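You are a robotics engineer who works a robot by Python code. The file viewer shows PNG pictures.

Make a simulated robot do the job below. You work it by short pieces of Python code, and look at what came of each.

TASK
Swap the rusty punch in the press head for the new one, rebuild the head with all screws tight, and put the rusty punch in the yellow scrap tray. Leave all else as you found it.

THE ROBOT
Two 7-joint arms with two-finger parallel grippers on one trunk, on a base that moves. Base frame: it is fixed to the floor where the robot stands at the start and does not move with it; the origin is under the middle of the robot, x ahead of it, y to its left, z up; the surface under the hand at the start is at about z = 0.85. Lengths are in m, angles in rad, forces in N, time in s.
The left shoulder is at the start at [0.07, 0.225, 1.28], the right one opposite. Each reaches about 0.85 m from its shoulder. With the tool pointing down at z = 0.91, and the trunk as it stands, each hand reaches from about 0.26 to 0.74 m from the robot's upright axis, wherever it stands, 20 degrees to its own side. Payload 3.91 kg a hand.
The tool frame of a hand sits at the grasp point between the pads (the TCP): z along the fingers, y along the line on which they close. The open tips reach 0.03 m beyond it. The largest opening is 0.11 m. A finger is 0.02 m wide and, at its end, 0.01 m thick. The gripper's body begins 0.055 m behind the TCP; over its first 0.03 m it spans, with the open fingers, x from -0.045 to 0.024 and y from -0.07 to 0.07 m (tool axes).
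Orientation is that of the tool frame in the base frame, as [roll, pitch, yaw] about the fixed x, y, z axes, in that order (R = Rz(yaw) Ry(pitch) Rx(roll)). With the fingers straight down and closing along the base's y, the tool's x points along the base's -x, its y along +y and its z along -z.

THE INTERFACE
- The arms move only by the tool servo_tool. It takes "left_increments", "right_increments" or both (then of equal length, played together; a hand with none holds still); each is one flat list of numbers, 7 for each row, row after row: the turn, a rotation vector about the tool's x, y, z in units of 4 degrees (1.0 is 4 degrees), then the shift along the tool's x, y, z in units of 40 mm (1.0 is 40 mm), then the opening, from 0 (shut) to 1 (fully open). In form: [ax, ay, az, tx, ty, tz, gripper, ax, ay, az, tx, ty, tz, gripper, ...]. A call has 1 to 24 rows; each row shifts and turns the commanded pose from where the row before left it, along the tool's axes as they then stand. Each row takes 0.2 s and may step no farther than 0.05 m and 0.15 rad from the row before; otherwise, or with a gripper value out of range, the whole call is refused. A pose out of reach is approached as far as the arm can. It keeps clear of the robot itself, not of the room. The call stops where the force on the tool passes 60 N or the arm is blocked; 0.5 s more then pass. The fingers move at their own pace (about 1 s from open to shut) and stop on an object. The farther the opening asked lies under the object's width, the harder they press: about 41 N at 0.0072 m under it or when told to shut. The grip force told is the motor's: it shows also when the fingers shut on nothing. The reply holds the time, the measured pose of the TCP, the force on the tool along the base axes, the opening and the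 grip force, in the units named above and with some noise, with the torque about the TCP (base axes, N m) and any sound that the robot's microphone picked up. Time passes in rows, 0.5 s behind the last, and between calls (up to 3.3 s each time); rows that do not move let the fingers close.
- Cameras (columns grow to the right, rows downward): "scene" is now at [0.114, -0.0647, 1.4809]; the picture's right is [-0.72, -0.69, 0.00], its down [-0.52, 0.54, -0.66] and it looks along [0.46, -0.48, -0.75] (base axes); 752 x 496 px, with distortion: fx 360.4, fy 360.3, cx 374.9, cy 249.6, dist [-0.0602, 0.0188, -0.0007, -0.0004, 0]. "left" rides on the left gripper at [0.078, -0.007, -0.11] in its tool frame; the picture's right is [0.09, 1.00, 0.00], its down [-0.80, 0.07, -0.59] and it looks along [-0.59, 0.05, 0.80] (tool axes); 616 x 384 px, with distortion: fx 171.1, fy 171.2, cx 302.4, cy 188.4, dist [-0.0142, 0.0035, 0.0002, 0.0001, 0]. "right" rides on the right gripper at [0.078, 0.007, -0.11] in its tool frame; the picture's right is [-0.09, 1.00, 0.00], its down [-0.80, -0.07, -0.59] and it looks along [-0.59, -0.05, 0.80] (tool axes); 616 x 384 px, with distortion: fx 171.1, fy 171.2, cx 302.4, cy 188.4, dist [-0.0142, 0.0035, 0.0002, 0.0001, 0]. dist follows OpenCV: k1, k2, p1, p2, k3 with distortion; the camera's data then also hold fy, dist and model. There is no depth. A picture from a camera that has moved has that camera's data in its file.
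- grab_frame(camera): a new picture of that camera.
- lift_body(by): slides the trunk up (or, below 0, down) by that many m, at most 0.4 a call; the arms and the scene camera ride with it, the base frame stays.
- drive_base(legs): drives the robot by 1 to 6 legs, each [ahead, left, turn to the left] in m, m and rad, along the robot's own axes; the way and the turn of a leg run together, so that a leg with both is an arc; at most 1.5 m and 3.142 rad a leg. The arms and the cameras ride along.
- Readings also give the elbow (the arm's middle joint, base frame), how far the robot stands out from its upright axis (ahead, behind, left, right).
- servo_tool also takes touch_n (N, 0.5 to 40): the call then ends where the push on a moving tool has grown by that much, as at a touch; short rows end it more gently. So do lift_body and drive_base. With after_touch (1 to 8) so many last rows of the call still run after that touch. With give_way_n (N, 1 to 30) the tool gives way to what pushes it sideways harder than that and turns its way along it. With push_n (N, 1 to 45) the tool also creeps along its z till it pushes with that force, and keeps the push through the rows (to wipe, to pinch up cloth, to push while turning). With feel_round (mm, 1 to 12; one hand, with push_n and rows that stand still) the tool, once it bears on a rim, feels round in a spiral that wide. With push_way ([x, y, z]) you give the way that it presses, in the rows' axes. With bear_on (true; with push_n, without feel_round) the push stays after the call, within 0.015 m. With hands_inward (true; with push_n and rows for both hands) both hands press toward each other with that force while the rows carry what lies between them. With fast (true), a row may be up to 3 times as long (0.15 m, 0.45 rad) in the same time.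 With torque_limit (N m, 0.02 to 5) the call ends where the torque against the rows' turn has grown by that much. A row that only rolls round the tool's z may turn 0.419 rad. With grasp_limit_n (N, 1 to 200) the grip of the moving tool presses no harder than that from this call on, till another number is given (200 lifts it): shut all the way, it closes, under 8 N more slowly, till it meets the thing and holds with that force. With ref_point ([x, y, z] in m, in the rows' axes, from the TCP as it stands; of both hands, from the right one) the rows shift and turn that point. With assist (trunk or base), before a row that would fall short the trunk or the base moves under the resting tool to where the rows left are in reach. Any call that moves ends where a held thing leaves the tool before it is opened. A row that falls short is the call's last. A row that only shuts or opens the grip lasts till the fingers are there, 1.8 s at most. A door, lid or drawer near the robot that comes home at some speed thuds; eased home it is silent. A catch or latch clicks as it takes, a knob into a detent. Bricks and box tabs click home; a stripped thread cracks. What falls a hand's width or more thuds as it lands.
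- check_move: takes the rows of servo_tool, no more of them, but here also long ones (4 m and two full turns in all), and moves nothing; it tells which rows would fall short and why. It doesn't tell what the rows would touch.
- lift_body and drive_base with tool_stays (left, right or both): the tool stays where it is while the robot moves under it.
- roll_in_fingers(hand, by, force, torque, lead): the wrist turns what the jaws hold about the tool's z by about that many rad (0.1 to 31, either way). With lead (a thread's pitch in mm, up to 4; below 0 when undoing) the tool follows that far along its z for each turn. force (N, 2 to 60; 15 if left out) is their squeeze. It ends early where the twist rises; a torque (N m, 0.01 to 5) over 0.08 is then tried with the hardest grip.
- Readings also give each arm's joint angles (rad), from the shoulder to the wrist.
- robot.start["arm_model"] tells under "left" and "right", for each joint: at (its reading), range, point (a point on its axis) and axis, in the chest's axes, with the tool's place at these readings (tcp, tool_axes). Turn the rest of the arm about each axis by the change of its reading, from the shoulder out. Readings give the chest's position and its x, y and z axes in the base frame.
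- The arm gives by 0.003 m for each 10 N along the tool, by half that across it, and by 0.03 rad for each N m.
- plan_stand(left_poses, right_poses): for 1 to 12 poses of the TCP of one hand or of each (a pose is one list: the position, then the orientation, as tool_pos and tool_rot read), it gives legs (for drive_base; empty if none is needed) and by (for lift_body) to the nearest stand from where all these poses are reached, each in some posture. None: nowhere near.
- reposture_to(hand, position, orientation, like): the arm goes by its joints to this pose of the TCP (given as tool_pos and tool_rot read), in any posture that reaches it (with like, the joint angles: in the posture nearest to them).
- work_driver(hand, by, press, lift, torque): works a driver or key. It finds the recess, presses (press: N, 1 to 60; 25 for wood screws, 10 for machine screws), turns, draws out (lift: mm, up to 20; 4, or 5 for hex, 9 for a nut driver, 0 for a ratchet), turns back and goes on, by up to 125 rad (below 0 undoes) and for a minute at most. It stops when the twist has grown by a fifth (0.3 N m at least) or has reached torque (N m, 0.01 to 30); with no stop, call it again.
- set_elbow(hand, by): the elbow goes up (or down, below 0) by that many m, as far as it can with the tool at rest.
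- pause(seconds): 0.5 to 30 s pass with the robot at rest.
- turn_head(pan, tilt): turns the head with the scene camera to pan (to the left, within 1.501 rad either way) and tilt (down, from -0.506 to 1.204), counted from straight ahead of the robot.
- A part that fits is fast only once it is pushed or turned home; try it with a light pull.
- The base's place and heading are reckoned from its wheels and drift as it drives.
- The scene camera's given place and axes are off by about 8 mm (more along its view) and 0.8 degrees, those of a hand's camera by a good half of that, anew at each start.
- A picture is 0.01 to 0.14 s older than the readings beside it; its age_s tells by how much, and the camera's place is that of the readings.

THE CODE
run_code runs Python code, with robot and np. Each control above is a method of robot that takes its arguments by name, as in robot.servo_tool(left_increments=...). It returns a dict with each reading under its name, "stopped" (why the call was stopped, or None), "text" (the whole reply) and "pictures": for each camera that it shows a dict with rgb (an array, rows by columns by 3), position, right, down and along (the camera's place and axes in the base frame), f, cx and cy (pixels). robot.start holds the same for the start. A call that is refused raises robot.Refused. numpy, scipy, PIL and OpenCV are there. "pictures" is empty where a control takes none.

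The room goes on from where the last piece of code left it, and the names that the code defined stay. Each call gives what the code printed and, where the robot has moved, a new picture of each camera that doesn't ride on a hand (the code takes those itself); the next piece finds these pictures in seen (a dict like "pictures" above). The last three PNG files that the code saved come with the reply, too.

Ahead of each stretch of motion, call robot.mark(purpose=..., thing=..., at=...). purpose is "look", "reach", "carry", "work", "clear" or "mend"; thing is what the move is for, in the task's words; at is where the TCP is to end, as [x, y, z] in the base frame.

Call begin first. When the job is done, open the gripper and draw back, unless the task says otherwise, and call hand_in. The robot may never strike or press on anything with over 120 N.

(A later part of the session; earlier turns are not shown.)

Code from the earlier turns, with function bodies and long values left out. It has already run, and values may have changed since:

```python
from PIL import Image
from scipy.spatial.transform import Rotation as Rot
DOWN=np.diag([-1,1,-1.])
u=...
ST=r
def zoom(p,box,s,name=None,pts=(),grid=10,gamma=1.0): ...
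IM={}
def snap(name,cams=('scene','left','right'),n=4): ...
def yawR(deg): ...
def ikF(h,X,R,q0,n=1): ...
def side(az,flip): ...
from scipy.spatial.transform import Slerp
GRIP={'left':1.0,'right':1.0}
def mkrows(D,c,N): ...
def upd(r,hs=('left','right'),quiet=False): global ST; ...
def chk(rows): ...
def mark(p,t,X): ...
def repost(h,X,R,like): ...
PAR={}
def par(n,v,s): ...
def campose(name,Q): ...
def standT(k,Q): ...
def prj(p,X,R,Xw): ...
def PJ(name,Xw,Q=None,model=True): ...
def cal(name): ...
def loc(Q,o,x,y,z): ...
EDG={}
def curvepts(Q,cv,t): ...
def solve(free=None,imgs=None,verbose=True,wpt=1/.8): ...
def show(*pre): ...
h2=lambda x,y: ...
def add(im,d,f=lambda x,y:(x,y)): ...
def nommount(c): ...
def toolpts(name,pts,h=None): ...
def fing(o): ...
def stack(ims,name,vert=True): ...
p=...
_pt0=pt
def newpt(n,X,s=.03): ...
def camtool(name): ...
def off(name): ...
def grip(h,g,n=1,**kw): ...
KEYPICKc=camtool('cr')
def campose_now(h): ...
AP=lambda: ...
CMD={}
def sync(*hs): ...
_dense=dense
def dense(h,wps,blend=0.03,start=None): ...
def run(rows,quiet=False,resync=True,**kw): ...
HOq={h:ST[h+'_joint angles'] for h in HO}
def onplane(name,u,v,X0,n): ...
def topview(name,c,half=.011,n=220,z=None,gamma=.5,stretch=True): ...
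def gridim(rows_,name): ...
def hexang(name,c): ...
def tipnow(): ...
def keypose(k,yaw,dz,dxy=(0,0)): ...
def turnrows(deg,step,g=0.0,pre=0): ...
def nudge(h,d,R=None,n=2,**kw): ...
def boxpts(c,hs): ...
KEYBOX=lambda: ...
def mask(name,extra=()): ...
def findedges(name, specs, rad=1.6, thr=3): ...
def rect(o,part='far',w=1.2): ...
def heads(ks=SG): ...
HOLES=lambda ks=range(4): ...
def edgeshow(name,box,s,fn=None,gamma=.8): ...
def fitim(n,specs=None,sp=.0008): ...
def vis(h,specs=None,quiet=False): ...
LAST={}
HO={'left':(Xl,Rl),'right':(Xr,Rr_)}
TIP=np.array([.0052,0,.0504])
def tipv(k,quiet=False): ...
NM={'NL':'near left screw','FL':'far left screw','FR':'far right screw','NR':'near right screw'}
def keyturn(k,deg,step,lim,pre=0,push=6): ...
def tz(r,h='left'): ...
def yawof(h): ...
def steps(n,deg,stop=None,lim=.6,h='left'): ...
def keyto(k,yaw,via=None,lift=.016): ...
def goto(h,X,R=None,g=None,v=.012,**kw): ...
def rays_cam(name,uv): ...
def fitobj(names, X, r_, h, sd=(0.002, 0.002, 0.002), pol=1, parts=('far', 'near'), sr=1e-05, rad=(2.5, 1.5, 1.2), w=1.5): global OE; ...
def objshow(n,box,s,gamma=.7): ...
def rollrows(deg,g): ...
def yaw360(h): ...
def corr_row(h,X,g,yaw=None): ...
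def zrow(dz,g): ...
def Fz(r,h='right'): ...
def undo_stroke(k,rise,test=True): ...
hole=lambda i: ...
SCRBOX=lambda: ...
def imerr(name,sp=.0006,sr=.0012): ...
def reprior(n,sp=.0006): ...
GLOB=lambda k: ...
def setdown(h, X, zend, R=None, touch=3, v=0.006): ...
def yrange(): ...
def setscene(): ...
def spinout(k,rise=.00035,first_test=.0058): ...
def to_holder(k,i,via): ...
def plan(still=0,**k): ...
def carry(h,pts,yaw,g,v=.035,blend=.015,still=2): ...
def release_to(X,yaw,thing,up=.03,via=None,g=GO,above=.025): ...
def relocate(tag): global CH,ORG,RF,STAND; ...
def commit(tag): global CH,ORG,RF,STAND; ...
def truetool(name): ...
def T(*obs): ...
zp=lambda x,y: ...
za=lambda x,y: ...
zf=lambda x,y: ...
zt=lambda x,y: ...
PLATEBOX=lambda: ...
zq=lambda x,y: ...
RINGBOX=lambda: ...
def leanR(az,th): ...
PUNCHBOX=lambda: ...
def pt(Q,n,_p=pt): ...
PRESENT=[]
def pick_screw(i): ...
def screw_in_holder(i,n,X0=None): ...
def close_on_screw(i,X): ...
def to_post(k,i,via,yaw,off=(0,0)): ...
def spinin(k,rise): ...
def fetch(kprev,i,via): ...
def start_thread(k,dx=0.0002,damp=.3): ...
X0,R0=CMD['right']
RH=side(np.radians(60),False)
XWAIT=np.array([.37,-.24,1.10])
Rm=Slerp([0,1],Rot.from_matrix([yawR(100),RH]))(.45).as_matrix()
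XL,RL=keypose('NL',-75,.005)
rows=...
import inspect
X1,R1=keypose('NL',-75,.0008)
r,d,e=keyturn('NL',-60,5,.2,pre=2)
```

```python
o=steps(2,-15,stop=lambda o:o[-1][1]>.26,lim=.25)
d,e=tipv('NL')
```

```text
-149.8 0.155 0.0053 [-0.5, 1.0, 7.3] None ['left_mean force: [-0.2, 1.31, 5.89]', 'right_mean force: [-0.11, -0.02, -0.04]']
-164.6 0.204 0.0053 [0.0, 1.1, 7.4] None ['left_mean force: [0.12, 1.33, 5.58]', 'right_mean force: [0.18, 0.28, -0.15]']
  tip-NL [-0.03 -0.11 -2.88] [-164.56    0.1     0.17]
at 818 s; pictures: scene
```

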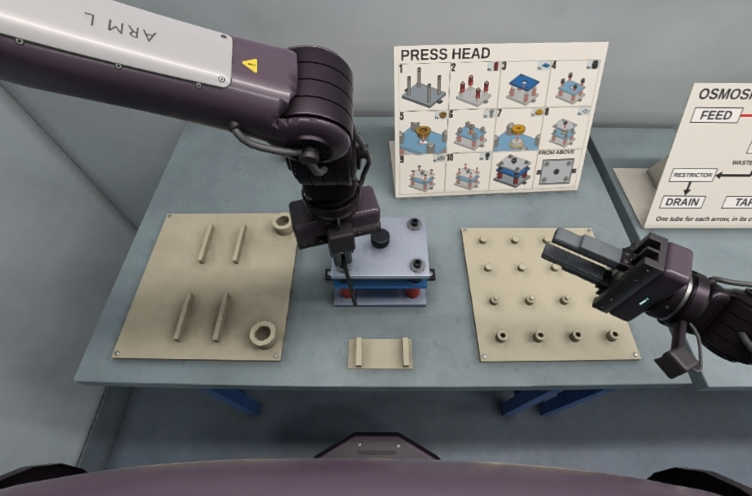

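```python
o=steps(2,-15,stop=lambda o:o[-1][1]>.27,lim=.2)
d,e=tipv('NL')
```

```text
-179.8 0.165 0.0053 [1.6, 0.6, 3.6] None ['left_mean force: [1.32, 1.83, 5.42]', 'right_mean force: [0.03, -0.11, -0.17]']
165.5 0.196 0.0054 [0.6, 2.6, 7.1] None ['left_mean force: [0.81, 1.83, 6.06]', 'right_mean force: [0.02, 0.12, -0.09]']
  tip-NL [-0.03  0.03 -3.06] [165.44   0.15  -0.15]
at 821 s; pictures: scene
```

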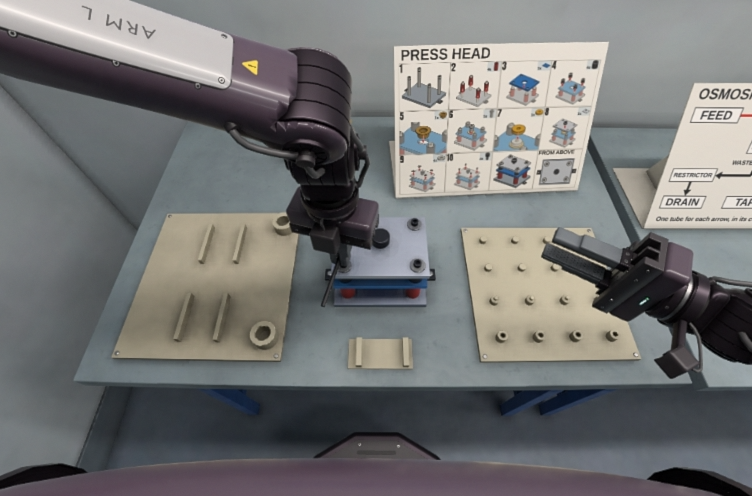

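```python
g=robot.grab_frame(camera='left');print([k for k in g.keys()]);print(g['text'][:1500])
snap('t1',('scene','left'),6)
p=IM['t1l'];u=PJ(p,pt(PAR,'scr.NL')) if 'PJ' in globals() else None;print(u)
zoom(p,(270,110,340,180),12,'a.png',gamma=.6)
p=IM['t1s'];zoom(p,(310,205,440,315),8,'b.png',gamma=.7)
```

```text
['stopped', 'text', 'taken', 'pictures']
taken
Traceback (most recent call last):
  File "code99", line 3, in <module>
    p=IM['t1l'];u=PJ(p,pt(PAR,'scr.NL')) if 'PJ' in globals() else None;print(u)
                  ~~^^^^^^^^^^^^^^^^^^^^
TypeError: unhashable type: 'dict'
at 821 s; pictures: none, as the robot has not moved
```

```python
p=IM['t1l']
zoom(p,(270,110,340,180),12,'a.png',gamma=.6)
p=IM['t1s'];zoom(p,(310,205,440,315),8,'b.png',gamma=.7)
T=[]
for i in range(4):
    r=robot.pause(seconds=.5);T.append(tz(r));print(round(T[-1],3),r['left_wrist_torque'],r['left_force'],r['right_wrist_torque'])
print(r['text'])
```

```text
0.143 [0.19, -0.01, 0.16] [0.9, 3.1, 6.9] [-0.02, -0.02, 0.0]
0.144 [0.16, 0.01, 0.16] [0.3, 3.2, 6.7] [0.0, 0.0, -0.03]
0.117 [0.15, -0.03, 0.13] [0.2, 2.7, 6.5] [-0.01, -0.01, -0.01]
0.167 [0.19, -0.03, 0.18] [0.2, 2.7, 6.8] [0.02, 0.0, 0.0]
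time_s: 822.8
left_tool_pos: [0.5075, -0.3474, 1.0167]
left_tool_rot: [-3.14, -0.003, -0.526]
left_force: [0.2, 2.7, 6.8]
left_mean force: [0.49, 2.77, 6.81]
left_wrist_torque: [0.19, -0.03, 0.18]
left_opening: 0.0054
left_gripper_force: 41.1
left_joint angles: [2.124, 0.264, -2.203, 1.916, -0.956, 0.344, -0.241]
left_elbow: [0.4735, -0.0943, 1.4249]
right_tool_pos: [0.3731, -0.6169, 1.1003]
right_tool_rot: [1.567, -0.001, 2.348]
right_force: [-0.1, 0.2, -0.3]
right_mean force: [-0.34, 0.26, 0.27]
right_wrist_torque: [0.02, 0.0, 0.0]
right_opening: 0.0242
right_gripper_force: 0.0
right_joint angles: [1.644, 1.993, -2.258, 2.246, 0.058, 0.792, 2.56]
right_elbow: [-0.0855, -0.757, 1.2624]
trunk travel left (down, up): [-0.772, 0.168]
robot x, y, heading: [0.0826, -0.2795, -0.263]
stands out: [0.527, 0.265, 0.356, 0.577]
chest position: [0.0844, -0.2864, 1.2821]
chest axes: [[0.9649, -0.2625, -0.0022], [0.2625, 0.9649, 0.0011], [0.0018, -0.0016, 1.0]]
head pan, tilt: [-0.002, 0.998]
at 823 s; pictures: scene, a.png, b.png
```

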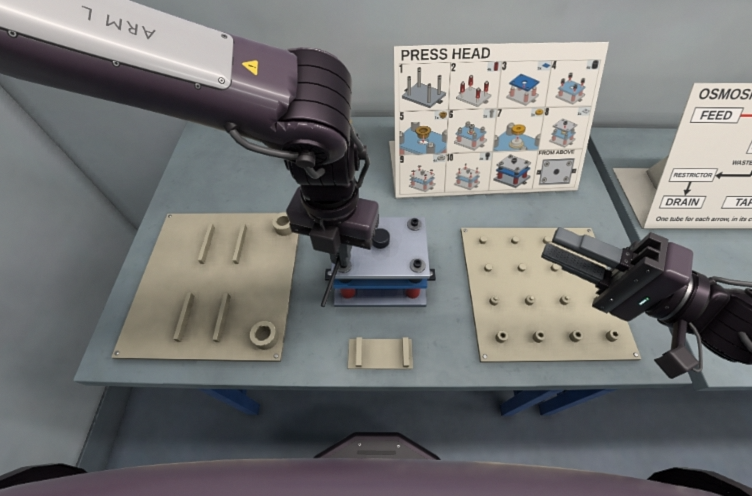

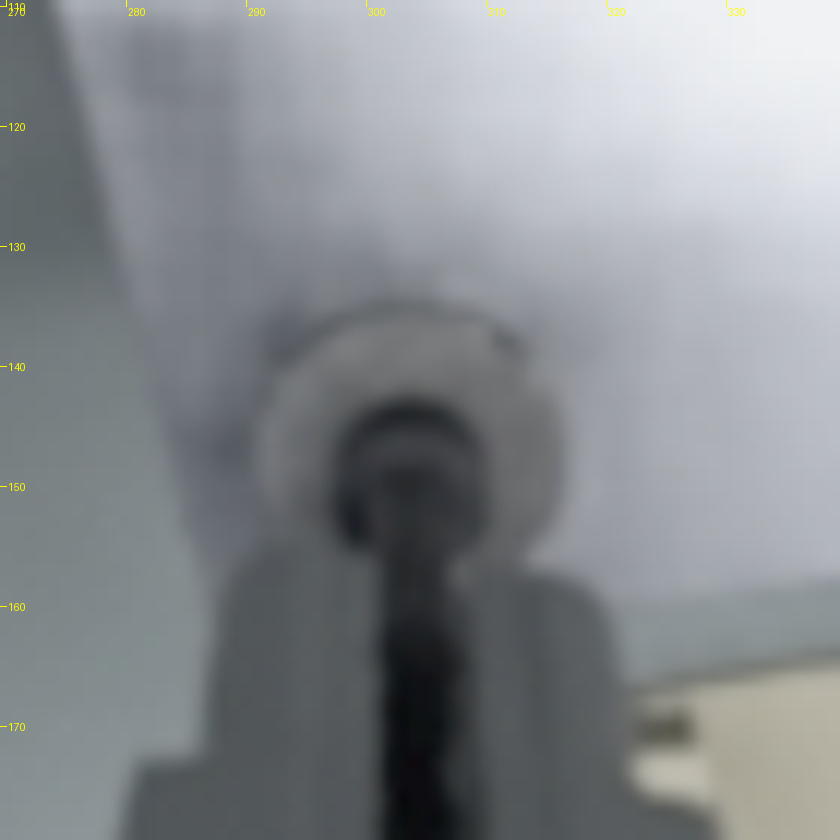

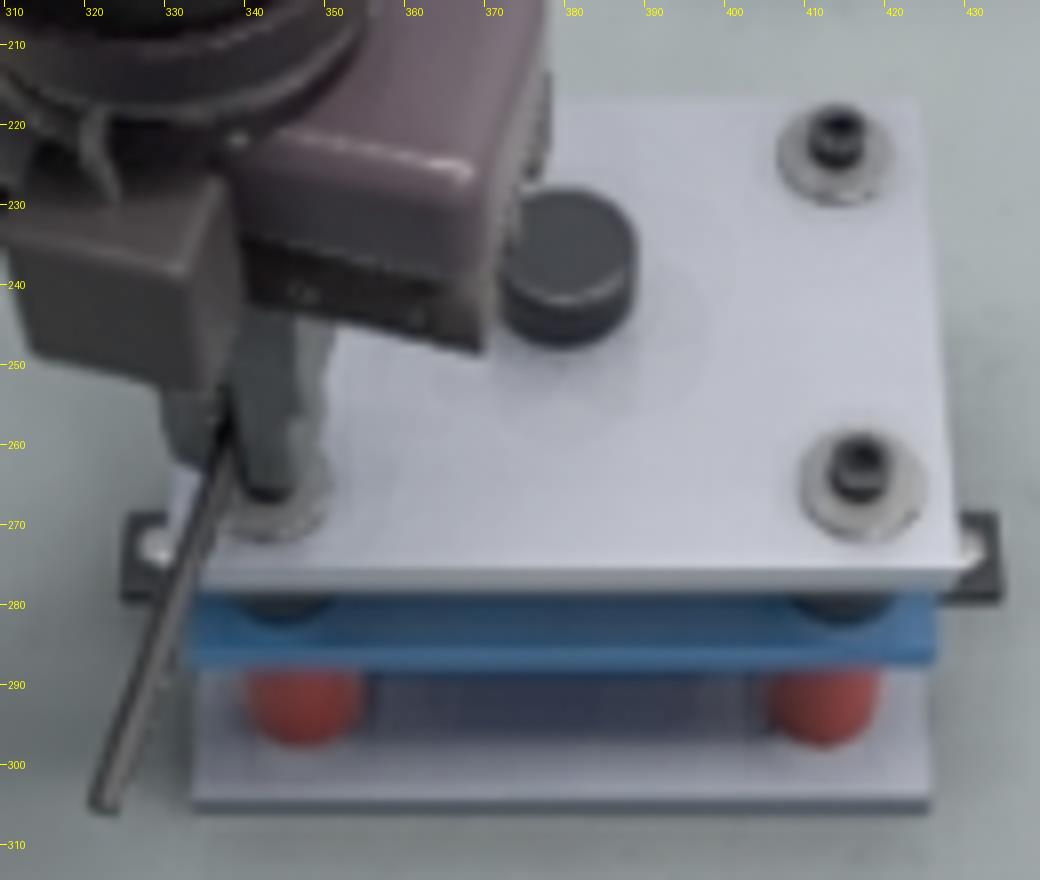

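```python
r,d,e=keyturn('NL',-45,3,.15)
print(tz(r))
```

```text
t=825.0 stopped=stopped in row 5 (left hand): the torque grew by the amount asked; the commanded pose is now the measured one
 left [0.4279 0.0588 1.0171] yaw/pit/rol [153.82  -0.23  -0.66] F [-0.4  0.5 -1.8] T [-0.03 -0.01  0.03] open 0.0053 grip 40.7 q [ 2.14  0.25 -2.22  1.92 -0.94  0.36 -0.43]
  left joints allow a turn about the tool's z of: [2.793, -3.491] | stopped in row 5 (left hand): the torque grew by the amount asked; the commanded pose is now the measured one
  tip-NL [ 0.12  0.27 -3.15] [153.91  -0.24  -0.57]
0.028103323607892906
at 825 s; pictures: scene
```

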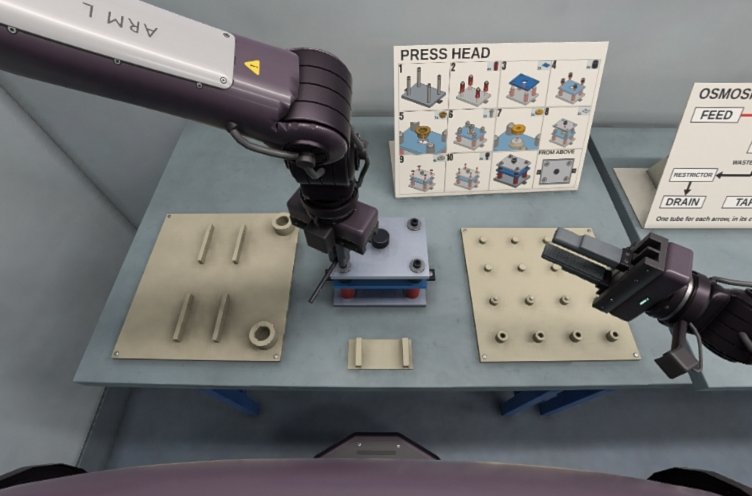

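```python
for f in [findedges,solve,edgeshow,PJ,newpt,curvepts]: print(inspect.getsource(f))
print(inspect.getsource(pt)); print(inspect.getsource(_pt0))
for n in ['v1l','v2l','v3l','v4l','v5l','v6l','v7l','v8l','v9l','v10l','v11l','v12l','v13l','v14l','v15l','v140l','v141l','v142l','v143l','v144l','v145l','v146l']:
    X,R=truetool(n);T=X+R@TIP
    k=min(['NL','NR','FL','FR'],key=lambda k:np.linalg.norm(pt(PAR,'scr.'+k)-T))
    print(n,k,((T-pt(PAR,'scr.'+k))*1e3).round(2),Rot.from_matrix(R@DOWN.T).as_euler('ZYX',degrees=True).round(1))
```

```text
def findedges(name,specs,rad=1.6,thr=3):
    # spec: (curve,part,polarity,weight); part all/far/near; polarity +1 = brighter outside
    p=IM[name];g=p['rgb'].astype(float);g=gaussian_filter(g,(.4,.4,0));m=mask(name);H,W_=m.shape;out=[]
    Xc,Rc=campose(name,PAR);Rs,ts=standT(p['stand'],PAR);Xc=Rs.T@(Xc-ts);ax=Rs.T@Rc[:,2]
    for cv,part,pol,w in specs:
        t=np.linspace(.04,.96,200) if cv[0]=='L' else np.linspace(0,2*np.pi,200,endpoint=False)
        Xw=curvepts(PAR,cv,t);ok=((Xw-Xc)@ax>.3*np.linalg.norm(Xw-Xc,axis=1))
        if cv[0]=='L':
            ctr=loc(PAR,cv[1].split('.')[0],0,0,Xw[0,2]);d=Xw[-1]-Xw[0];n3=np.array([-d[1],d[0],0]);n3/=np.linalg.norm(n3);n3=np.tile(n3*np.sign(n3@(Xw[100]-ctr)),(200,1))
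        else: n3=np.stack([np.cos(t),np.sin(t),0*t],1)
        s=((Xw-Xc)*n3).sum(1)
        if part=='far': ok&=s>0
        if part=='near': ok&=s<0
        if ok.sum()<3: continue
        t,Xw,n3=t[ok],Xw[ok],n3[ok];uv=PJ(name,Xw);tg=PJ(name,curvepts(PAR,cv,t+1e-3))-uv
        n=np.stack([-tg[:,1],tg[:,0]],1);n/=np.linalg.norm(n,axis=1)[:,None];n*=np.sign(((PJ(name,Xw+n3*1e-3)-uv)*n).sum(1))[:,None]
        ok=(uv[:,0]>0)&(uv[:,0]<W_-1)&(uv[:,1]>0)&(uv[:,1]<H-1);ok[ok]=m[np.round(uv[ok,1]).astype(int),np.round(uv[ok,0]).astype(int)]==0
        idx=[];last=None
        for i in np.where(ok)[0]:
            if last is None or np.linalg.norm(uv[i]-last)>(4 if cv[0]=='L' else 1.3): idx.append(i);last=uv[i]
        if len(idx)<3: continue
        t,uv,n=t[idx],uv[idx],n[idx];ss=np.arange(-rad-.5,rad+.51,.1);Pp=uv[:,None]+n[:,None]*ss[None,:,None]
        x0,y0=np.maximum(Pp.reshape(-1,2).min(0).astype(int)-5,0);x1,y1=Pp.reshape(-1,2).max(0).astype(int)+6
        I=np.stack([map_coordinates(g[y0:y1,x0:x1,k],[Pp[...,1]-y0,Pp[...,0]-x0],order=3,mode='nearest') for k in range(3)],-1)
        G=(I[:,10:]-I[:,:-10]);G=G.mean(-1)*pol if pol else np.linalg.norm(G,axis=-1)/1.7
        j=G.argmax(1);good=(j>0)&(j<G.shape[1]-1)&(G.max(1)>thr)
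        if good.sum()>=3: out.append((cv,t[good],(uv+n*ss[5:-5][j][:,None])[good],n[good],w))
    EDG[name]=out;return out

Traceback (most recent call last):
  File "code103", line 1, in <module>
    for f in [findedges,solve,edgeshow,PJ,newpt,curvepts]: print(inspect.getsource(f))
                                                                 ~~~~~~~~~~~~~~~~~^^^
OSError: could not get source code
at 825 s; pictures: none, as the robot has not moved
```

```python
for n in ['v1l','v2l','v3l','v4l','v5l','v6l','v7l','v8l','v9l','v10l','v11l','v12l','v13l','v14l','v15l','v140l','v141l','v142l','v143l','v144l','v145l','v146l']:
    X,R=truetool(n);T=X+R@TIP
    k=min(['NL','NR','FL','FR'],key=lambda k:np.linalg.norm(pt(PAR,'scr.'+k)-T))
    print(n,k,((T-pt(PAR,'scr.'+k))*1e3).round(2),Rot.from_matrix(R@DOWN.T).as_euler('ZYX',degrees=True).round(1))
```

```text
v1l NL [-0.17 -0.01  1.1 ] [91.   0.   0.2]
v2l NL [-0.11  0.03 -4.34] [156.8  -0.2  -0.1]
v3l NL [-0.06 -0.04 -4.43] [-163.2   -0.2   -0.1]
v4l FL [0.07 0.44 3.26] [-176.7    0.3    0.1]
v5l FL [1.11 0.44 0.86] [-176.7   -0.2    0. ]
v6l FL [-0.65 -0.56  1.24] [-176.7   -0.3    0. ]
v7l FL [-0.03 -0.26 -3.72] [-172.8   -0.2    0.2]
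v8l FL [ 0.01 -0.12 -4.26] [-153.    -0.4    0.2]
v9l FL [ 0.15  0.11 -4.12] [-48.6  -0.3   0.1]
v10l FR [-0.72 -0.76  2.75] [-176.9   -0.3    0.1]
v11l FR [0.29 0.09 1.67] [-176.9   -0.3    0.1]
v12l FR [ 0.12 -0.01 -4.34] [-67.1  -0.2  -0.2]
v13l NR [-0.75  0.26  2.44] [-175.    -0.2   -0.3]
v14l NR [-0.37 -0.03  1.91] [-174.9   -0.2    0.2]
v15l NR [ 0.15 -0.07 -4.04] [-65.2  -0.1   0. ]
v140l NL [-0.05  0.1   5.13] [-75.    0.3  -0.1]
v141l NL [-0.04  0.09  5.15] [-75.    0.3  -0.1]
v142l NL [-0.37 -0.26  0.58] [-75.   -0.3   0.2]
v143l NL [-0.02 -0.11 -2.65] [-134.5    0.1   -0.2]
v144l NL [-0.03 -0.11 -2.88] [-164.6    0.1    0.2]
v145l NL [-0.03  0.03 -3.06] [165.4   0.1  -0.1]
v146l NL [ 0.12  0.27 -3.15] [153.9  -0.2  -0.6]
at 825 s; pictures: none, as the robot has not moved
```

```python
import copy
def headfit(names,k):
    P0=dict(PAR);E0=dict(EDG)
    out=[]
    for n in names:
        Xc,Rc=campose(n,PAR)
        res=[]
        for cv,t,m,nn,w in findedges(n,[(('C','scr.'+k,'hr'),'far',1,1.5),(('C','wash.'+k,'hr'),'near',1,1.5)],2.0):
            Xw=curvepts(PAR,cv,t);u=PJ(n,Xw);J=((PJ(n,Xw+[0,0,.001])-u)*nn).sum(1);e=((m-u)*nn).sum(1)
            res.append((cv[1],len(t),round(float((J@e)/(J@J)),2),round(float(np.sqrt(J@J/len(J))),2)))
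        EDG[n]=E0[n];print(n,k,res)
for k in ['NL','FL','FR','NR']:
    headfit(['v1l','v2l','v4l','v7l','v10l','v13l','v14l','v141l','v142l','v143l','v144l','v145l','v146l'],k);print()
```

```text
v1l NL [('scr.NL', 3, -0.93, 0.06), ('wash.NL', 14, -0.19, 0.27)]
v2l NL [('scr.NL', 3, -0.44, 0.09), ('wash.NL', 12, 0.17, 0.3)]
v4l NL []
v7l NL []
v10l NL [('scr.NL', 10, -0.25, 0.56), ('wash.NL', 12, 0.22, 0.5)]
v13l NL [('scr.NL', 17, -0.04, 0.6), ('wash.NL', 16, 0.43, 0.52)]
v14l NL [('scr.NL', 17, -0.03, 0.61), ('wash.NL', 16, 0.4, 0.53)]
v141l NL [('scr.NL', 4, 0.06, 0.08), ('wash.NL', 14, -0.21, 0.26)]
v142l NL [('wash.NL', 14, -0.06, 0.27)]
v143l NL [('wash.NL', 13, -0.12, 0.28)]
v144l NL [('wash.NL', 13, -0.04, 0.29)]
v145l NL [('scr.NL', 3, -0.81, 0.08), ('wash.NL', 13, -0.32, 0.29)]
v146l NL [('scr.NL', 4, -1.98, 0.09), ('wash.NL', 13, -0.57, 0.3)]

v1l FL [('scr.FL', 16, 0.31, 0.48), ('wash.FL', 15, 0.44, 0.41)]
v2l FL [('scr.FL', 28, -0.48, 0.27), ('wash.FL', 20, 0.13, 0.14)]
v4l FL [('wash.FL', 14, 0.31, 0.26)]
v7l FL [('wash.FL', 13, 0.43, 0.3)]
v10l FL [('scr.FL', 17, 0.03, 0.6), ('wash.FL', 16, 0.57, 0.51)]
v13l FL [('scr.FL', 4, 0.45, 0.25), ('wash.FL', 8, -0.15, 0.8)]
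v14l FL [('scr.FL', 3, 1.16, 0.27), ('wash.FL', 8, -0.21, 0.81)]
v141l FL [('scr.FL', 14, -0.27, 0.45), ('wash.FL', 12, 0.26, 0.41)]
v142l FL [('scr.FL', 14, -0.44, 0.47), ('wash.FL', 13, 0.51, 0.42)]
v143l FL [('scr.FL', 20, 0.33, 0.46), ('wash.FL', 18, 0.61, 0.35)]
v144l FL [('scr.FL', 26, 0.24, 0.31), ('wash.FL', 20, 1.15, 0.18)]
v145l FL [('scr.FL', 30, 0.21, 0.21), ('wash.FL', 18, 0.97, 0.09)]
v146l FL [('scr.FL', 27, 0.23, 0.29), ('wash.FL', 20, 1.01, 0.17)]

v1l FR []
v2l FR []
v4l FR [('scr.FR', 14, -0.45, 0.56), ('wash.FR', 13, 0.57, 0.5)]
v7l FR [('scr.FR', 13, -0.41, 0.6), ('wash.FR', 13, 0.55, 0.52)]
v10l FR [('scr.FR', 5, -0.89, 0.11), ('wash.FR', 14, -0.0, 0.27)]
v13l FR [('scr.FR', 28, 0.12, 0.21), ('wash.FR', 18, 0.59, 0.1)]
v14l FR [('scr.FR', 29, 0.21, 0.22), ('wash.FR', 18, -0.29, 0.1)]
v141l FR []
v142l FR []
v143l FR [('scr.FR', 13, -0.92, 0.63), ('wash.FR', 12, 0.15, 0.57)]
v144l FR [('scr.FR', 19, -0.17, 0.79), ('wash.FR', 17, 0.01, 0.69)]
v145l FR [('scr.FR', 5, -0.43, 0.34), ('wash.FR', 9, -0.25, 0.97)]
v146l FR []

v1l NR []
v2l NR [('scr.NR', 19, -0.22, 0.68), ('wash.NR', 18, 0.16, 0.58)]
v4l NR [('wash.NR', 9, 0.37, 0.5)]
v7l NR []
v10l NR []
v13l NR [('wash.NR', 14, -0.6, 0.27)]
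v14l NR [('scr.NR', 3, -0.41, 0.07), ('wash.NR', 14, -0.81, 0.27)]
v141l NR []
v142l NR []
v143l NR [('wash.NR', 10, 0.28, 0.46)]
v144l NR [('scr.NR', 13, -0.91, 0.55), ('wash.NR', 13, 0.21, 0.5)]
v145l NR [('scr.NR', 18, -0.48, 0.64), ('wash.NR', 17, -0.03, 0.55)]
v146l NR [('scr.NR', 19, -0.25, 0.69), ('wash.NR', 18, -0.04, 0.57)]
at 825 s; pictures: none, as the robot has not moved
```

```python
X0,R0=CMD['left'];print(X0)
def transit(k,yaw0,yaw1,zv=1.052):
    X0,R0=CMD['left'];X1,R1=keypose(k,yaw1,.005)
    T0=X0+R0@TIP;T1=X1+R1@TIP;via=[]
    for f in (.25,.5,.75):
        R=yawR(yaw0+(yaw1-yaw0)*f);T=T0+(T1-T0)*f;T[2]=zv-TIP[2]-(0 if f==.5 else .003);via.append((T-R@TIP,R,0))
    return via
via=transit('FR',-206,-75)
X1,R1=keypose('FR',-75,.005)
wp=[(X0+[0,0,.016],R0,0)]+via+[(X1+[0,0,.008],R1,0),(X1,R1,0)]
rows=plan(left=wp,v=.022,blend=.008);print(len(rows['left']))
full=np.vstack([rows['left'],turnrows(-170,20)])
print(len(full));c=chk({'left':full})
print(np.round(rows['left'],2))
```

```text
[0.4282 0.0581 1.0166]
21
30
rows 30 every row is in reach
[[ 0.    0.    0.   -0.   -0.   -0.11  0.  ]
 [-0.    0.   -0.17  0.05  0.03 -0.28  0.  ]
 [-0.04  0.   -1.87  0.15  0.1  -0.12  0.  ]
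 [-0.04  0.   -1.87  0.17  0.14 -0.1   0.  ]
 [-0.04  0.   -1.87  0.15  0.16 -0.09  0.  ]
 [-0.04  0.   -1.87  0.13  0.18 -0.09  0.  ]
 [-0.01  0.   -1.87  0.11  0.19 -0.05  0.  ]
 [ 0.    0.   -1.87  0.09  0.21 -0.02  0.  ]
 [ 0.    0.   -1.87  0.06  0.22 -0.02  0.  ]
 [ 0.    0.   -1.87  0.03  0.22 -0.02  0.  ]
 [ 0.    0.   -1.87  0.    0.23 -0.    0.  ]
 [ 0.    0.   -1.87 -0.02  0.22  0.01  0.  ]
 [ 0.    0.   -1.87 -0.05  0.22  0.02  0.  ]
 [ 0.    0.   -1.87 -0.08  0.21  0.02  0.  ]
 [ 0.    0.   -1.87 -0.1   0.2   0.03  0.  ]
 [ 0.    0.   -1.87 -0.12  0.19  0.08  0.  ]
 [ 0.    0.   -1.87 -0.14  0.17  0.09  0.  ]
 [ 0.    0.   -1.87 -0.16  0.15  0.09  0.  ]
 [ 0.    0.   -1.87 -0.17  0.12  0.09  0.  ]
 [ 0.    0.   -0.77 -0.09  0.05  0.13  0.  ]
 [ 0.    0.    0.   -0.    0.    0.11  0.  ]]
at 825 s; pictures: scene
```

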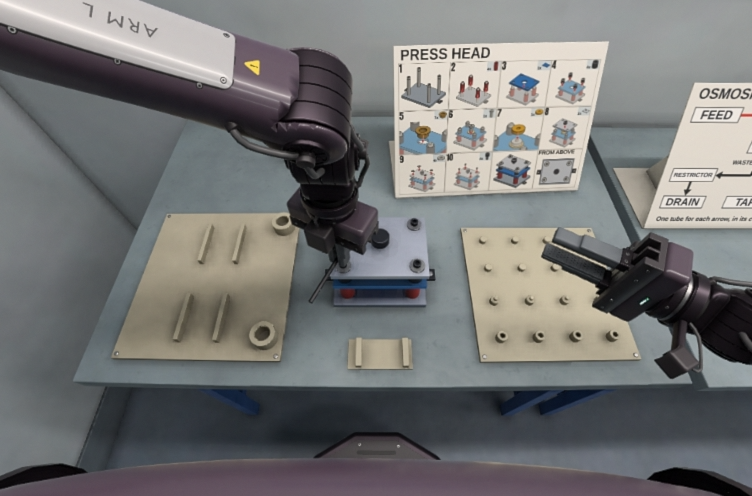

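```python
def keyto2(k,yaw,via,lift=.018):
    X0,R0=CMD['left'];X1,R1=keypose(k,yaw,.005)
    mark('carry','hex key to the '+NM[k],X1)
    wp=[(X0+[0,0,lift],R0,0)]+via+[(X1+[0,0,.008],R1,0),(X1,R1,0)]
    r=run(plan(left=wp,v=.022,blend=.005,still=1),quiet=True,resync=False)
    if r['stopped'] or 'short' in r['text']: print(r['text']);return None
    return tipv(k)
d,e=keyto2('FR',-75,via)
headfit([LAST['left']],'NL')
Image.fromarray(IM[LAST['left']]['rgb']).resize((1232,768),Image.BICUBIC).save('b.png')
```

```text
tip-FR [-0.62 -0.2   5.87] [-75.28  -0.1    0.35]
v147l NL []
at 830 s; pictures: scene, b.png
```

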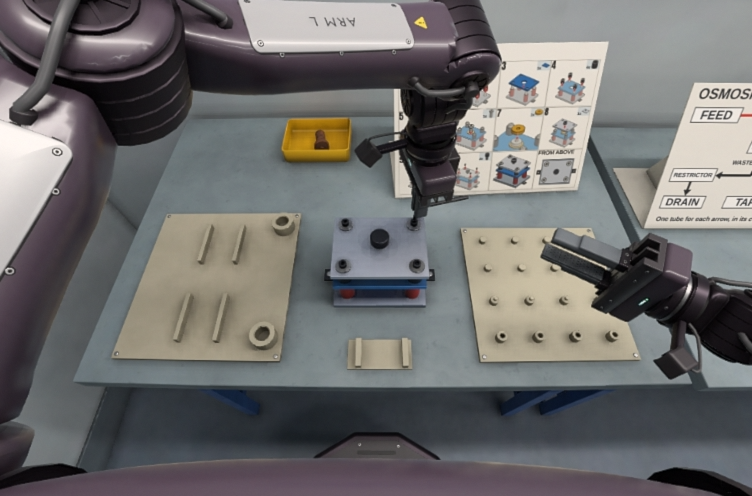

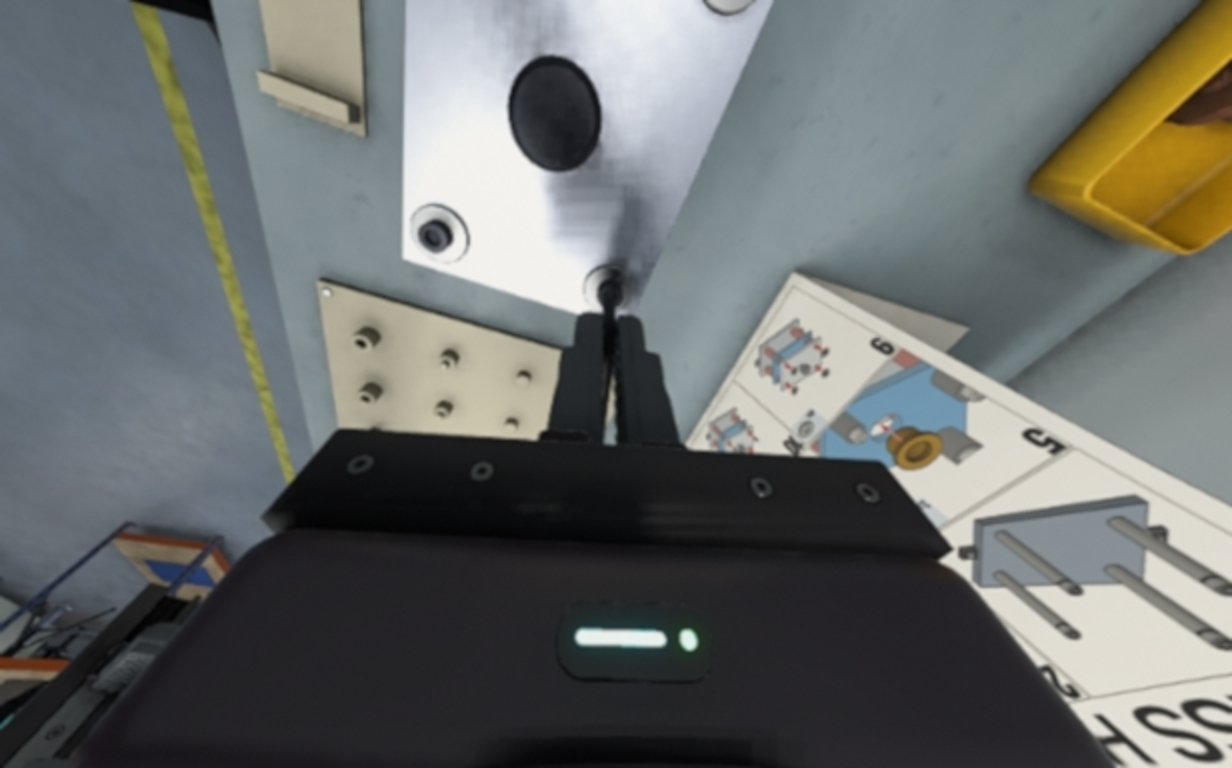

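```python
def seat_and_turn(k,yaw,d,T=.29):
    X1,R1=keypose(k,yaw,.0008,dxy=.3*d[:2])
    mark('work',NM[k]+', tighten with the hex key',X1-[0,0,.005])
    run(plan(left=[(X1,R1,0)],N=3),quiet=True,resync=False)
    d,e=tipv(k)
    if np.linalg.norm(d[:2])>.0011: print('off centre');return None
    r,d,e=keyturn(k,-110,5,T,pre=2,push=8);print('tz',tz(r));return r
r=seat_and_turn('FR',-75,d)
headfit([LAST['left']],'NL')
```

```text
tip-FR [0.35 0.02 0.37] [-74.85   0.08  -0.18]
t=838.0 stopped=None
 left [ 0.5131 -0.062   1.0156] yaw/pit/rol [175.94  -0.34   0.15] F [-2.2 -2.1  7.1] T [0.01 0.21 0.25] open 0.0053 grip 41.5 q [ 2.02 -0.19 -2.26  1.29 -0.91  0.63 -0.11]
  left joints allow a turn about the tool's z of: [1.222, -3.491]
  tip-FR [ 0.07 -0.04 -4.54] [176.04  -0.29   0.13]
tz 0.26115531007344617
v149l NL []
at 838 s; pictures: scene
```

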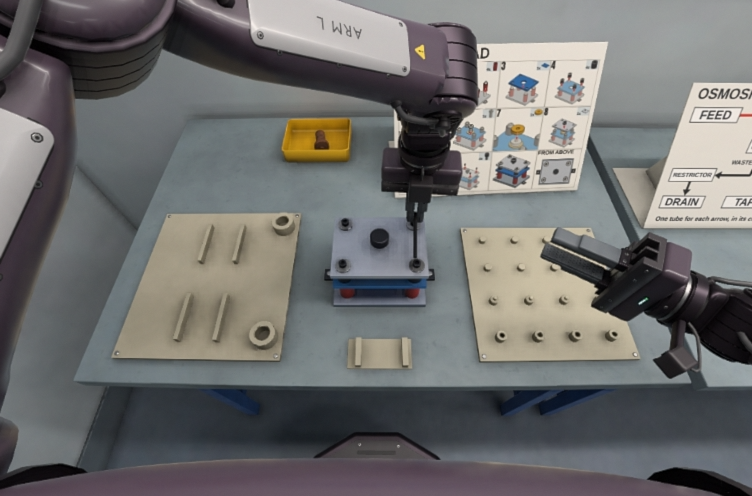

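```python
via=transit('FL',-184,-75,zv=1.038)
X0,R0=CMD['left'];X1,R1=keypose('FL',-75,.005)
rows=plan(left=[(X0+[0,0,.018],R0,0)]+via+[(X1+[0,0,.008],R1,0),(X1,R1,0)],v=.022,blend=.005)
c=chk({'left':np.vstack([rows['left'],turnrows(-160,20)])})
if 'every row is in reach' in c['text']:
    d,e=keyto2('FL',-75,via)
    for k in ('NL','FR'): headfit([LAST['left']],k)
```

```text
rows 26 every row is in reach
  tip-FL [2.36 0.65 2.03] [-75.67   0.17  -0.06]
v150l NL [('scr.NL', 18, -0.58, 0.47), ('wash.NL', 16, 0.2, 0.39)]
v150l FR []
at 842 s; pictures: scene
```

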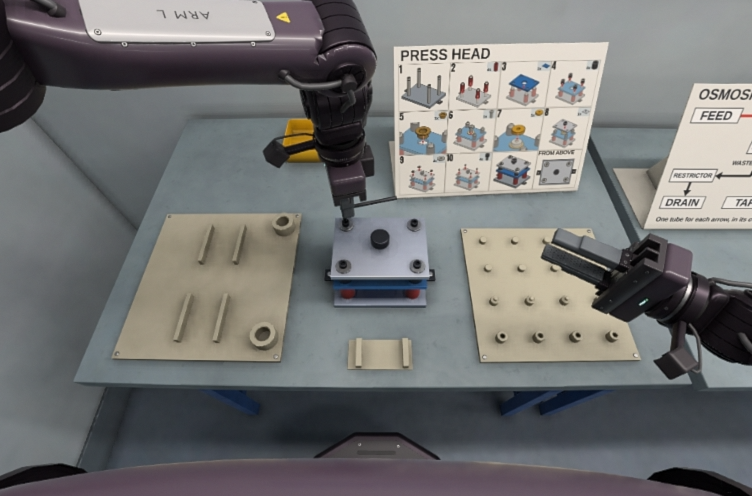

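```python
def seat_and_turn(k,yaw,d,T=.26,deg=-110):
    X1,R1=keypose(k,yaw,.001,dxy=.25*d[:2])
    mark('work',NM[k]+', tighten with the hex key',X1-[0,0,.005])
    run(plan(left=[(X1,R1,0)],N=3),quiet=True,resync=False)
    d,e=tipv(k)
    if np.linalg.norm(d[:2])>.0011: print('off centre');return None
    r,d,e=keyturn(k,deg,5,T,pre=2,push=8);print('tz',tz(r));return r
r=seat_and_turn('FL',-75,d,T=.27)
```

```text
tip-FL [0.94 0.13 0.52] [-75.25  -0.23  -0.15]
t=847.9 stopped=None
 left [0.513  0.058  1.0195] yaw/pit/rol [175.02   0.29   0.32] F [0.6 1.8 8.2] T [ 0.09 -0.13  0.05] open 0.0053 grip 40.8 q [ 2.05  0.18 -2.24  1.57 -0.99  0.46 -0.29]
  left joints allow a turn about the tool's z of: [2.967, -3.491]
  tip-FL [ 1.29 -0.2   0.36] [175.07   0.32   0.3 ]
tz 0.03959822006771794
at 848 s; pictures: scene
```

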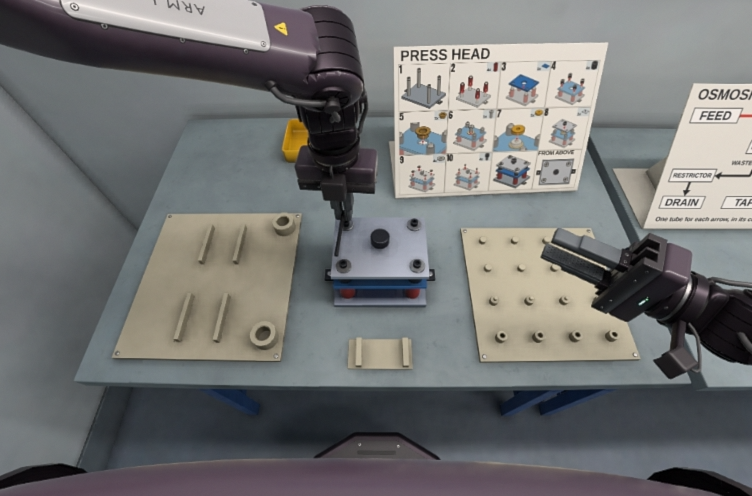

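```python
d,e=tipv('FL',quiet=True)
X0,R0=CMD['left']
mark('mend','hex key, re-centre on the far-left screw',X0+[-d[0],-d[1],.0005])
R1=yawR(-185)
X1=keypose('FL',-185,.001)[0]+[0,0,.0022]
run(plan(left=[(X0+[0,0,.0024],R0,0),(X1,R1,0)],N=3,blend=.0005),quiet=True,resync=False)
d,e=tipv('FL');print(ST['left_force'])
c=chk({'left':turnrows(-150,20)})
```

```text
tip-FL [-0.16  0.05 -0.04] [174.99   0.03  -0.35]
[2.1, -0.1, 1.8]
rows 8 every row is in reach
at 849 s; pictures: scene
```

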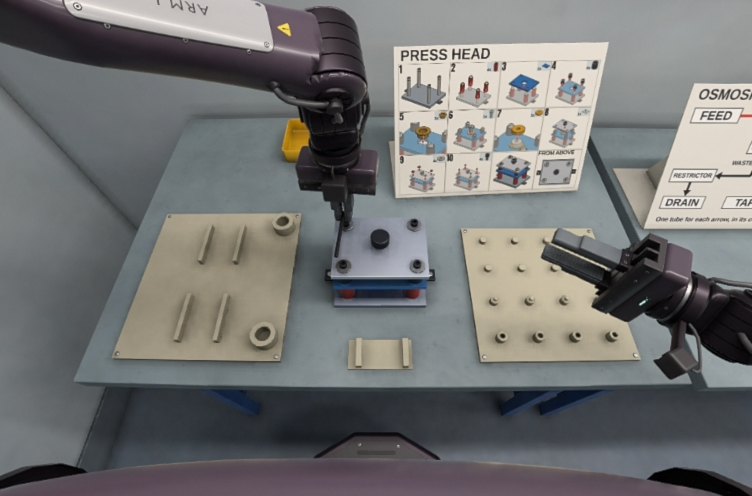

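```python
mark('work',NM['FL']+', tighten with the hex key',CMD['left'][0]-[0,0,.004])
r,d,e=keyturn('FL',-110,5,.27,pre=1,push=8);print('tz',tz(r))
```

```text
t=856.4 stopped=stopped in row 23 (left hand): the torque grew by the amount asked; the commanded pose is now the measured one
 left [0.5194 0.062  1.0154] yaw/pit/rol [65.59 -0.17 -0.15] F [ 0.1 -0.5 -0.6] T [ 0.05 -0.1   0.13] open 0.0054 grip 40.5 q [ 2.22  0.   -2.56  1.61 -0.57  0.61 -1.98]
  left joints allow a turn about the tool's z of: [0.873, -5.411] | stopped in row 23 (left hand): the torque grew by the amount asked; the commanded pose is now the measured one
  tip-FL [ 0.26  0.06 -4.65] [65.58 -0.22 -0.14]
tz 0.1284312204778778
at 856 s; pictures: scene
```

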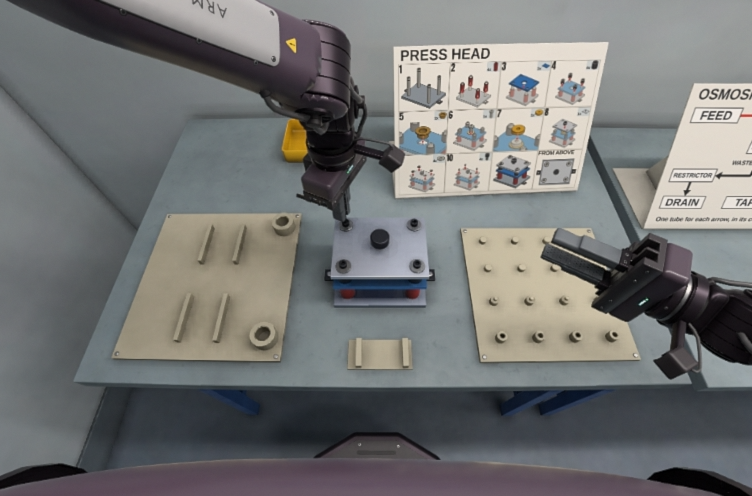

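```python
via=transit('NR',-294.4,-75,zv=1.054)
X0,R0=CMD['left'];X1,R1=keypose('NR',-75,.005)
rows=plan(left=[(X0+[0,0,.018],R0,0)]+via+[(X1+[0,0,.008],R1,0),(X1,R1,0)],v=.022,blend=.005)
print(rows['left'][:,2].sum()*4,len(rows['left']))
c=chk({'left':np.vstack([rows['left'],turnrows(-150,20)])})
if 'every row is in reach' in c['text']:
    d,e=keyto2('NR',-75,via)
    for k in ('NL','FR','FL'): headfit([LAST['left']],k)
```

```text
-219.42218561024362 33
rows 41 every row is in reach
  tip-NR [0.07 0.55 5.03] [-75.14  -0.18  -0.15]
v156l NL []
v156l FR [('scr.FR', 13, -0.24, 0.47), ('wash.FR', 12, 0.69, 0.41)]
v156l FL [('scr.FL', 24, 0.22, 0.9), ('wash.FL', 21, 0.15, 0.72)]
at 864 s; pictures: scene
```

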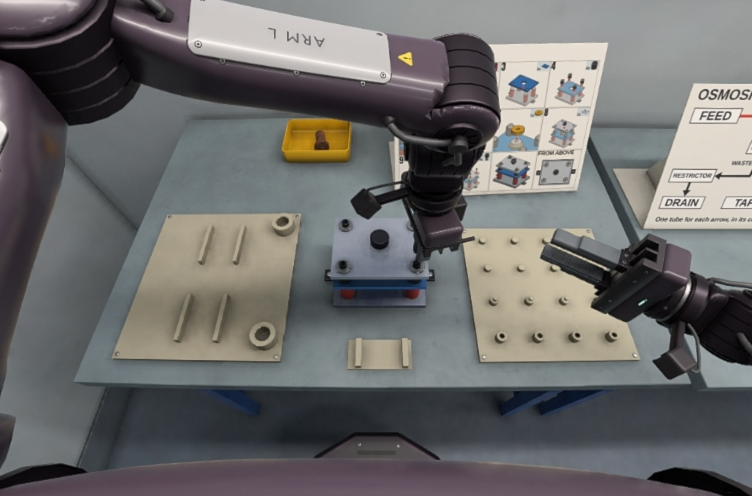

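```python
def seat_and_turn(k,yaw,d,T=.27,deg=-110):
    X1,R1=keypose(k,yaw,.001,dxy=.2*d[:2])
    mark('work',NM[k]+', tighten with the hex key',X1-[0,0,.005])
    run(plan(left=[(X1,R1,0)],N=3),quiet=True,resync=False)
    d,e=tipv(k)
    if np.linalg.norm(d[:2])>.0007: print('off centre');return None
    r,d,e=keyturn(k,deg,5,T,pre=2,push=8);print('tz',tz(r));return r
r=seat_and_turn('NR',-75,d,T=.27)
```

```text
tip-NR [0.25 0.29 0.62] [-74.68  -0.09   0.03]
t=871.4 stopped=None
 left [ 0.429  -0.063   1.0151] yaw/pit/rol [175.71   0.06  -0.38] F [0.1 1.1 6.5] T [0.03 0.19 0.23] open 0.0053 grip 41.3 q [ 2.09 -0.11 -2.15  1.63 -0.91  0.47  0.1 ]
  left joints allow a turn about the tool's z of: [1.571, -3.142]
  tip-NR [ 0.28  0.23 -4.48] [175.86   0.13  -0.37]
tz 0.22436142527567346
at 871 s; pictures: scene
```

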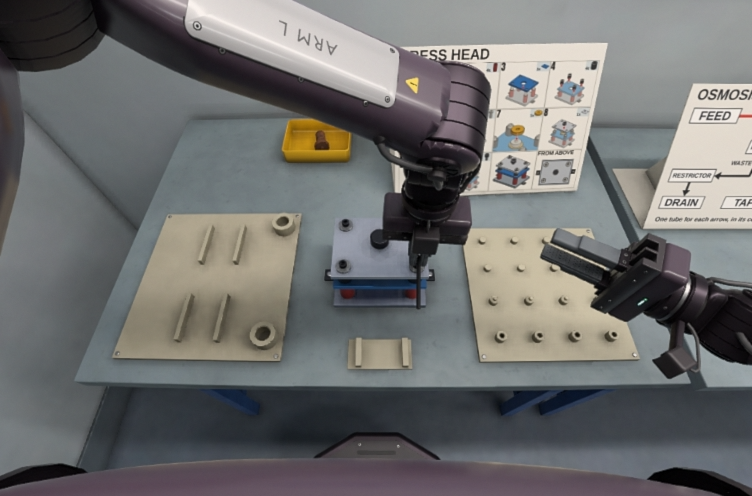

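```python
r,d,e=keyturn('NR',-20,5,.12,push=8);print('tz',tz(r))
print(HO, HOq, KEYPICKc)
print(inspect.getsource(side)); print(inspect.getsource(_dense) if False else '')
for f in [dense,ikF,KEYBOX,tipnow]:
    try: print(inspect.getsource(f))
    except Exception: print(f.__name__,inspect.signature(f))
print({k:round(PAR[k],4) for k in PAR if k.startswith(('key.','crad','hs.','hk.'))})
```

```text
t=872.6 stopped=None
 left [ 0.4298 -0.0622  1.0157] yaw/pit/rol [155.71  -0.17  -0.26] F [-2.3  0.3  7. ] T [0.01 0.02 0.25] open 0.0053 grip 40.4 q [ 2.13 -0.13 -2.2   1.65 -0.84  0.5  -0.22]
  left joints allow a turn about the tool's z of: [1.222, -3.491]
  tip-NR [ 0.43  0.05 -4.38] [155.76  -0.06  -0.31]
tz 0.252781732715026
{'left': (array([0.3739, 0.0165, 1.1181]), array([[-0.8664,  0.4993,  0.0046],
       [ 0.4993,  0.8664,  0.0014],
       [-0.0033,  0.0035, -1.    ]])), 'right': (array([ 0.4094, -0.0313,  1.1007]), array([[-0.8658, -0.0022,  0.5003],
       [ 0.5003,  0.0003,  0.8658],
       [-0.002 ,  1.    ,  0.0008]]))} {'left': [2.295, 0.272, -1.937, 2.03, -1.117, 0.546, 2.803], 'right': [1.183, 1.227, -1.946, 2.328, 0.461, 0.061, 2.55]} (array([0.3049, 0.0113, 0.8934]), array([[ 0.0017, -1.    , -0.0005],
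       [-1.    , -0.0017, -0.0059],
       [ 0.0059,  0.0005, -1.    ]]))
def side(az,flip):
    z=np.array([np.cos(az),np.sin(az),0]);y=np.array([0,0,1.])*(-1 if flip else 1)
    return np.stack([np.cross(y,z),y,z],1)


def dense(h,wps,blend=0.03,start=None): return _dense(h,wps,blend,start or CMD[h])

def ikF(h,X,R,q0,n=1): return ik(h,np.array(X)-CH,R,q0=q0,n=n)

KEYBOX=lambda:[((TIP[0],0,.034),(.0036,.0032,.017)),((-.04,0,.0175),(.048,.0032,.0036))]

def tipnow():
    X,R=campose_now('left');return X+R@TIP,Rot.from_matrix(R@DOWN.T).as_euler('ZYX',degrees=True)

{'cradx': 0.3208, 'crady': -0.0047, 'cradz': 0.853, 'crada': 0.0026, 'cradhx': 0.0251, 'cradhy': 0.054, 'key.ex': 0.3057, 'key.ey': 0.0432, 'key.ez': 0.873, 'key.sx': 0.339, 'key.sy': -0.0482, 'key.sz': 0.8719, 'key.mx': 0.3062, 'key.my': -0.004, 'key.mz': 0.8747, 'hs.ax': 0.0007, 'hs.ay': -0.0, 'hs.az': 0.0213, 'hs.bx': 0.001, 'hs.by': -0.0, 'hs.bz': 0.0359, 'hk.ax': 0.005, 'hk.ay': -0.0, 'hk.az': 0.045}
at 873 s; pictures: scene
```

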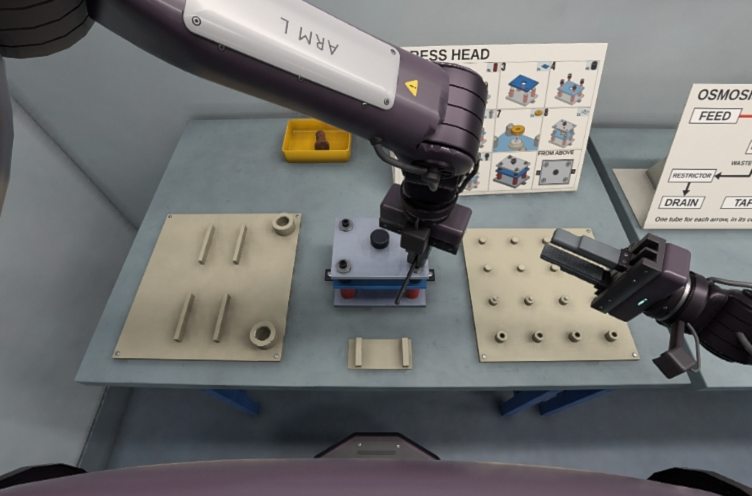

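```python
from scipy.spatial import cKDTree
def boxs(c,h,st=.006):
    ax=[np.linspace(c[i]-h[i],c[i]+h[i],max(2,int(2*h[i]/st)+1)) for i in range(3)]
    return np.stack(np.meshgrid(*ax,indexing='ij'),-1).reshape(-1,3)
def handpts(op,key=False):
    P=[boxs((0,s*(op/2+.008),-.0125),(.01,.008,.0425)) for s in(1,-1)]+[boxs((-.0105,0,-.07),(.035,.07,.015)),boxs((0,0,-.15),(.045,.05,.065),.01),boxs((.085,0,-.115),(.025,.025,.025))]
    if key: P+=[boxs(c,h,.004) for c,h in KEYBOX()]
    return np.vstack(P)
def poses(h,rows):
    X,R=CMD[h];X=X.copy();out=[]
    for a in rows:
        X=X+R@(a[3:6]*.04);R=R@Rot.from_rotvec(a[:3]*np.radians(4)).as_matrix();out.append((X,R,a[6]))
    return out
sync('right');print(CMD['right'][0])
XL,RL=HO['left'][0],yawR(-30);XR,RR=HO['right'][0],RH
X0,R0=CMD['left']
XLc=XL+[0,0,.002]
def mid(f,z): 
    X=X0+(XLc-X0)*f;X[2]=z;return X
wl=[(X0+[0,0,.020],R0,0),(mid(.35,1.075),yawR(-204+174*.33),0),(mid(.75,1.105),yawR(-204+174*.66),0),(XLc,RL,0)]
wr=[(XR-RR[:,2]*.11,RR,.22)]
rows=plan(left=wl,right=wr,v=.025,w=.146,blend=.005);print(len(rows['left']),rows['left'][:,2].sum()*4)
PL,PR=handpts(.005,True),handpts(.024)
for i,((a,A,_),(b,B_,_)) in enumerate(zip(poses('left',rows['left']),poses('right',rows['right']))):
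    print(i,a.round(3),b.round(3),round(cKDTree(PL@A.T+a).query(PR@B_.T+b)[0].min(),3))
c=chk(rows)
c=chk({'right':plan(right=[(XR,RR,.22)],v=.03)['right']})
```

```text
[ 0.3712 -0.2388  1.0989]
25 -174.23884213270753
0 [ 0.429 -0.062  1.02 ] [ 0.371 -0.238  1.099] 0.083
1 [ 0.428 -0.061  1.034] [ 0.371 -0.235  1.099] 0.081
2 [ 0.426 -0.058  1.041] [ 0.37  -0.23   1.099] 0.079
3 [ 0.424 -0.054  1.046] [ 0.369 -0.225  1.099] 0.075
4 [ 0.421 -0.051  1.052] [ 0.368 -0.22   1.099] 0.069
5 [ 0.418 -0.047  1.057] [ 0.368 -0.215  1.099] 0.062
6 [ 0.416 -0.043  1.063] [ 0.367 -0.21   1.099] 0.059
7 [ 0.413 -0.039  1.068] [ 0.366 -0.205  1.099] 0.059
8 [ 0.41  -0.035  1.074] [ 0.365 -0.2    1.099] 0.062
9 [ 0.407 -0.031  1.078] [ 0.365 -0.195  1.1  ] 0.067
10 [ 0.404 -0.027  1.082] [ 0.364 -0.19   1.1  ] 0.069
11 [ 0.401 -0.022  1.087] [ 0.363 -0.185  1.1  ] 0.059
12 [ 0.398 -0.018  1.091] [ 0.362 -0.18   1.1  ] 0.051
13 [ 0.395 -0.014  1.095] [ 0.362 -0.175  1.1  ] 0.046
14 [ 0.392 -0.009  1.099] [ 0.361 -0.17   1.1  ] 0.044
15 [ 0.389 -0.005  1.103] [ 0.36  -0.165  1.1  ] 0.044
16 [ 0.387 -0.001  1.106] [ 0.359 -0.16   1.1  ] 0.048
17 [0.385 0.001 1.108] [ 0.359 -0.155  1.1  ] 0.053
18 [0.383 0.004 1.11 ] [ 0.358 -0.15   1.1  ] 0.059
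19 [0.381 0.006 1.112] [ 0.357 -0.145  1.1  ] 0.064
20 [0.379 0.009 1.114] [ 0.356 -0.141  1.1  ] 0.058
21 [0.377 0.012 1.116] [ 0.356 -0.136  1.101] 0.055
22 [0.375 0.014 1.118] [ 0.355 -0.131  1.101] 0.055
23 [0.374 0.016 1.12 ] [ 0.355 -0.128  1.101] 0.057
24 [0.374 0.017 1.12 ] [ 0.354 -0.127  1.101] 0.057
rows 25 every row is in reach
rows 10 every row is in reach
at 873 s; pictures: scene
```

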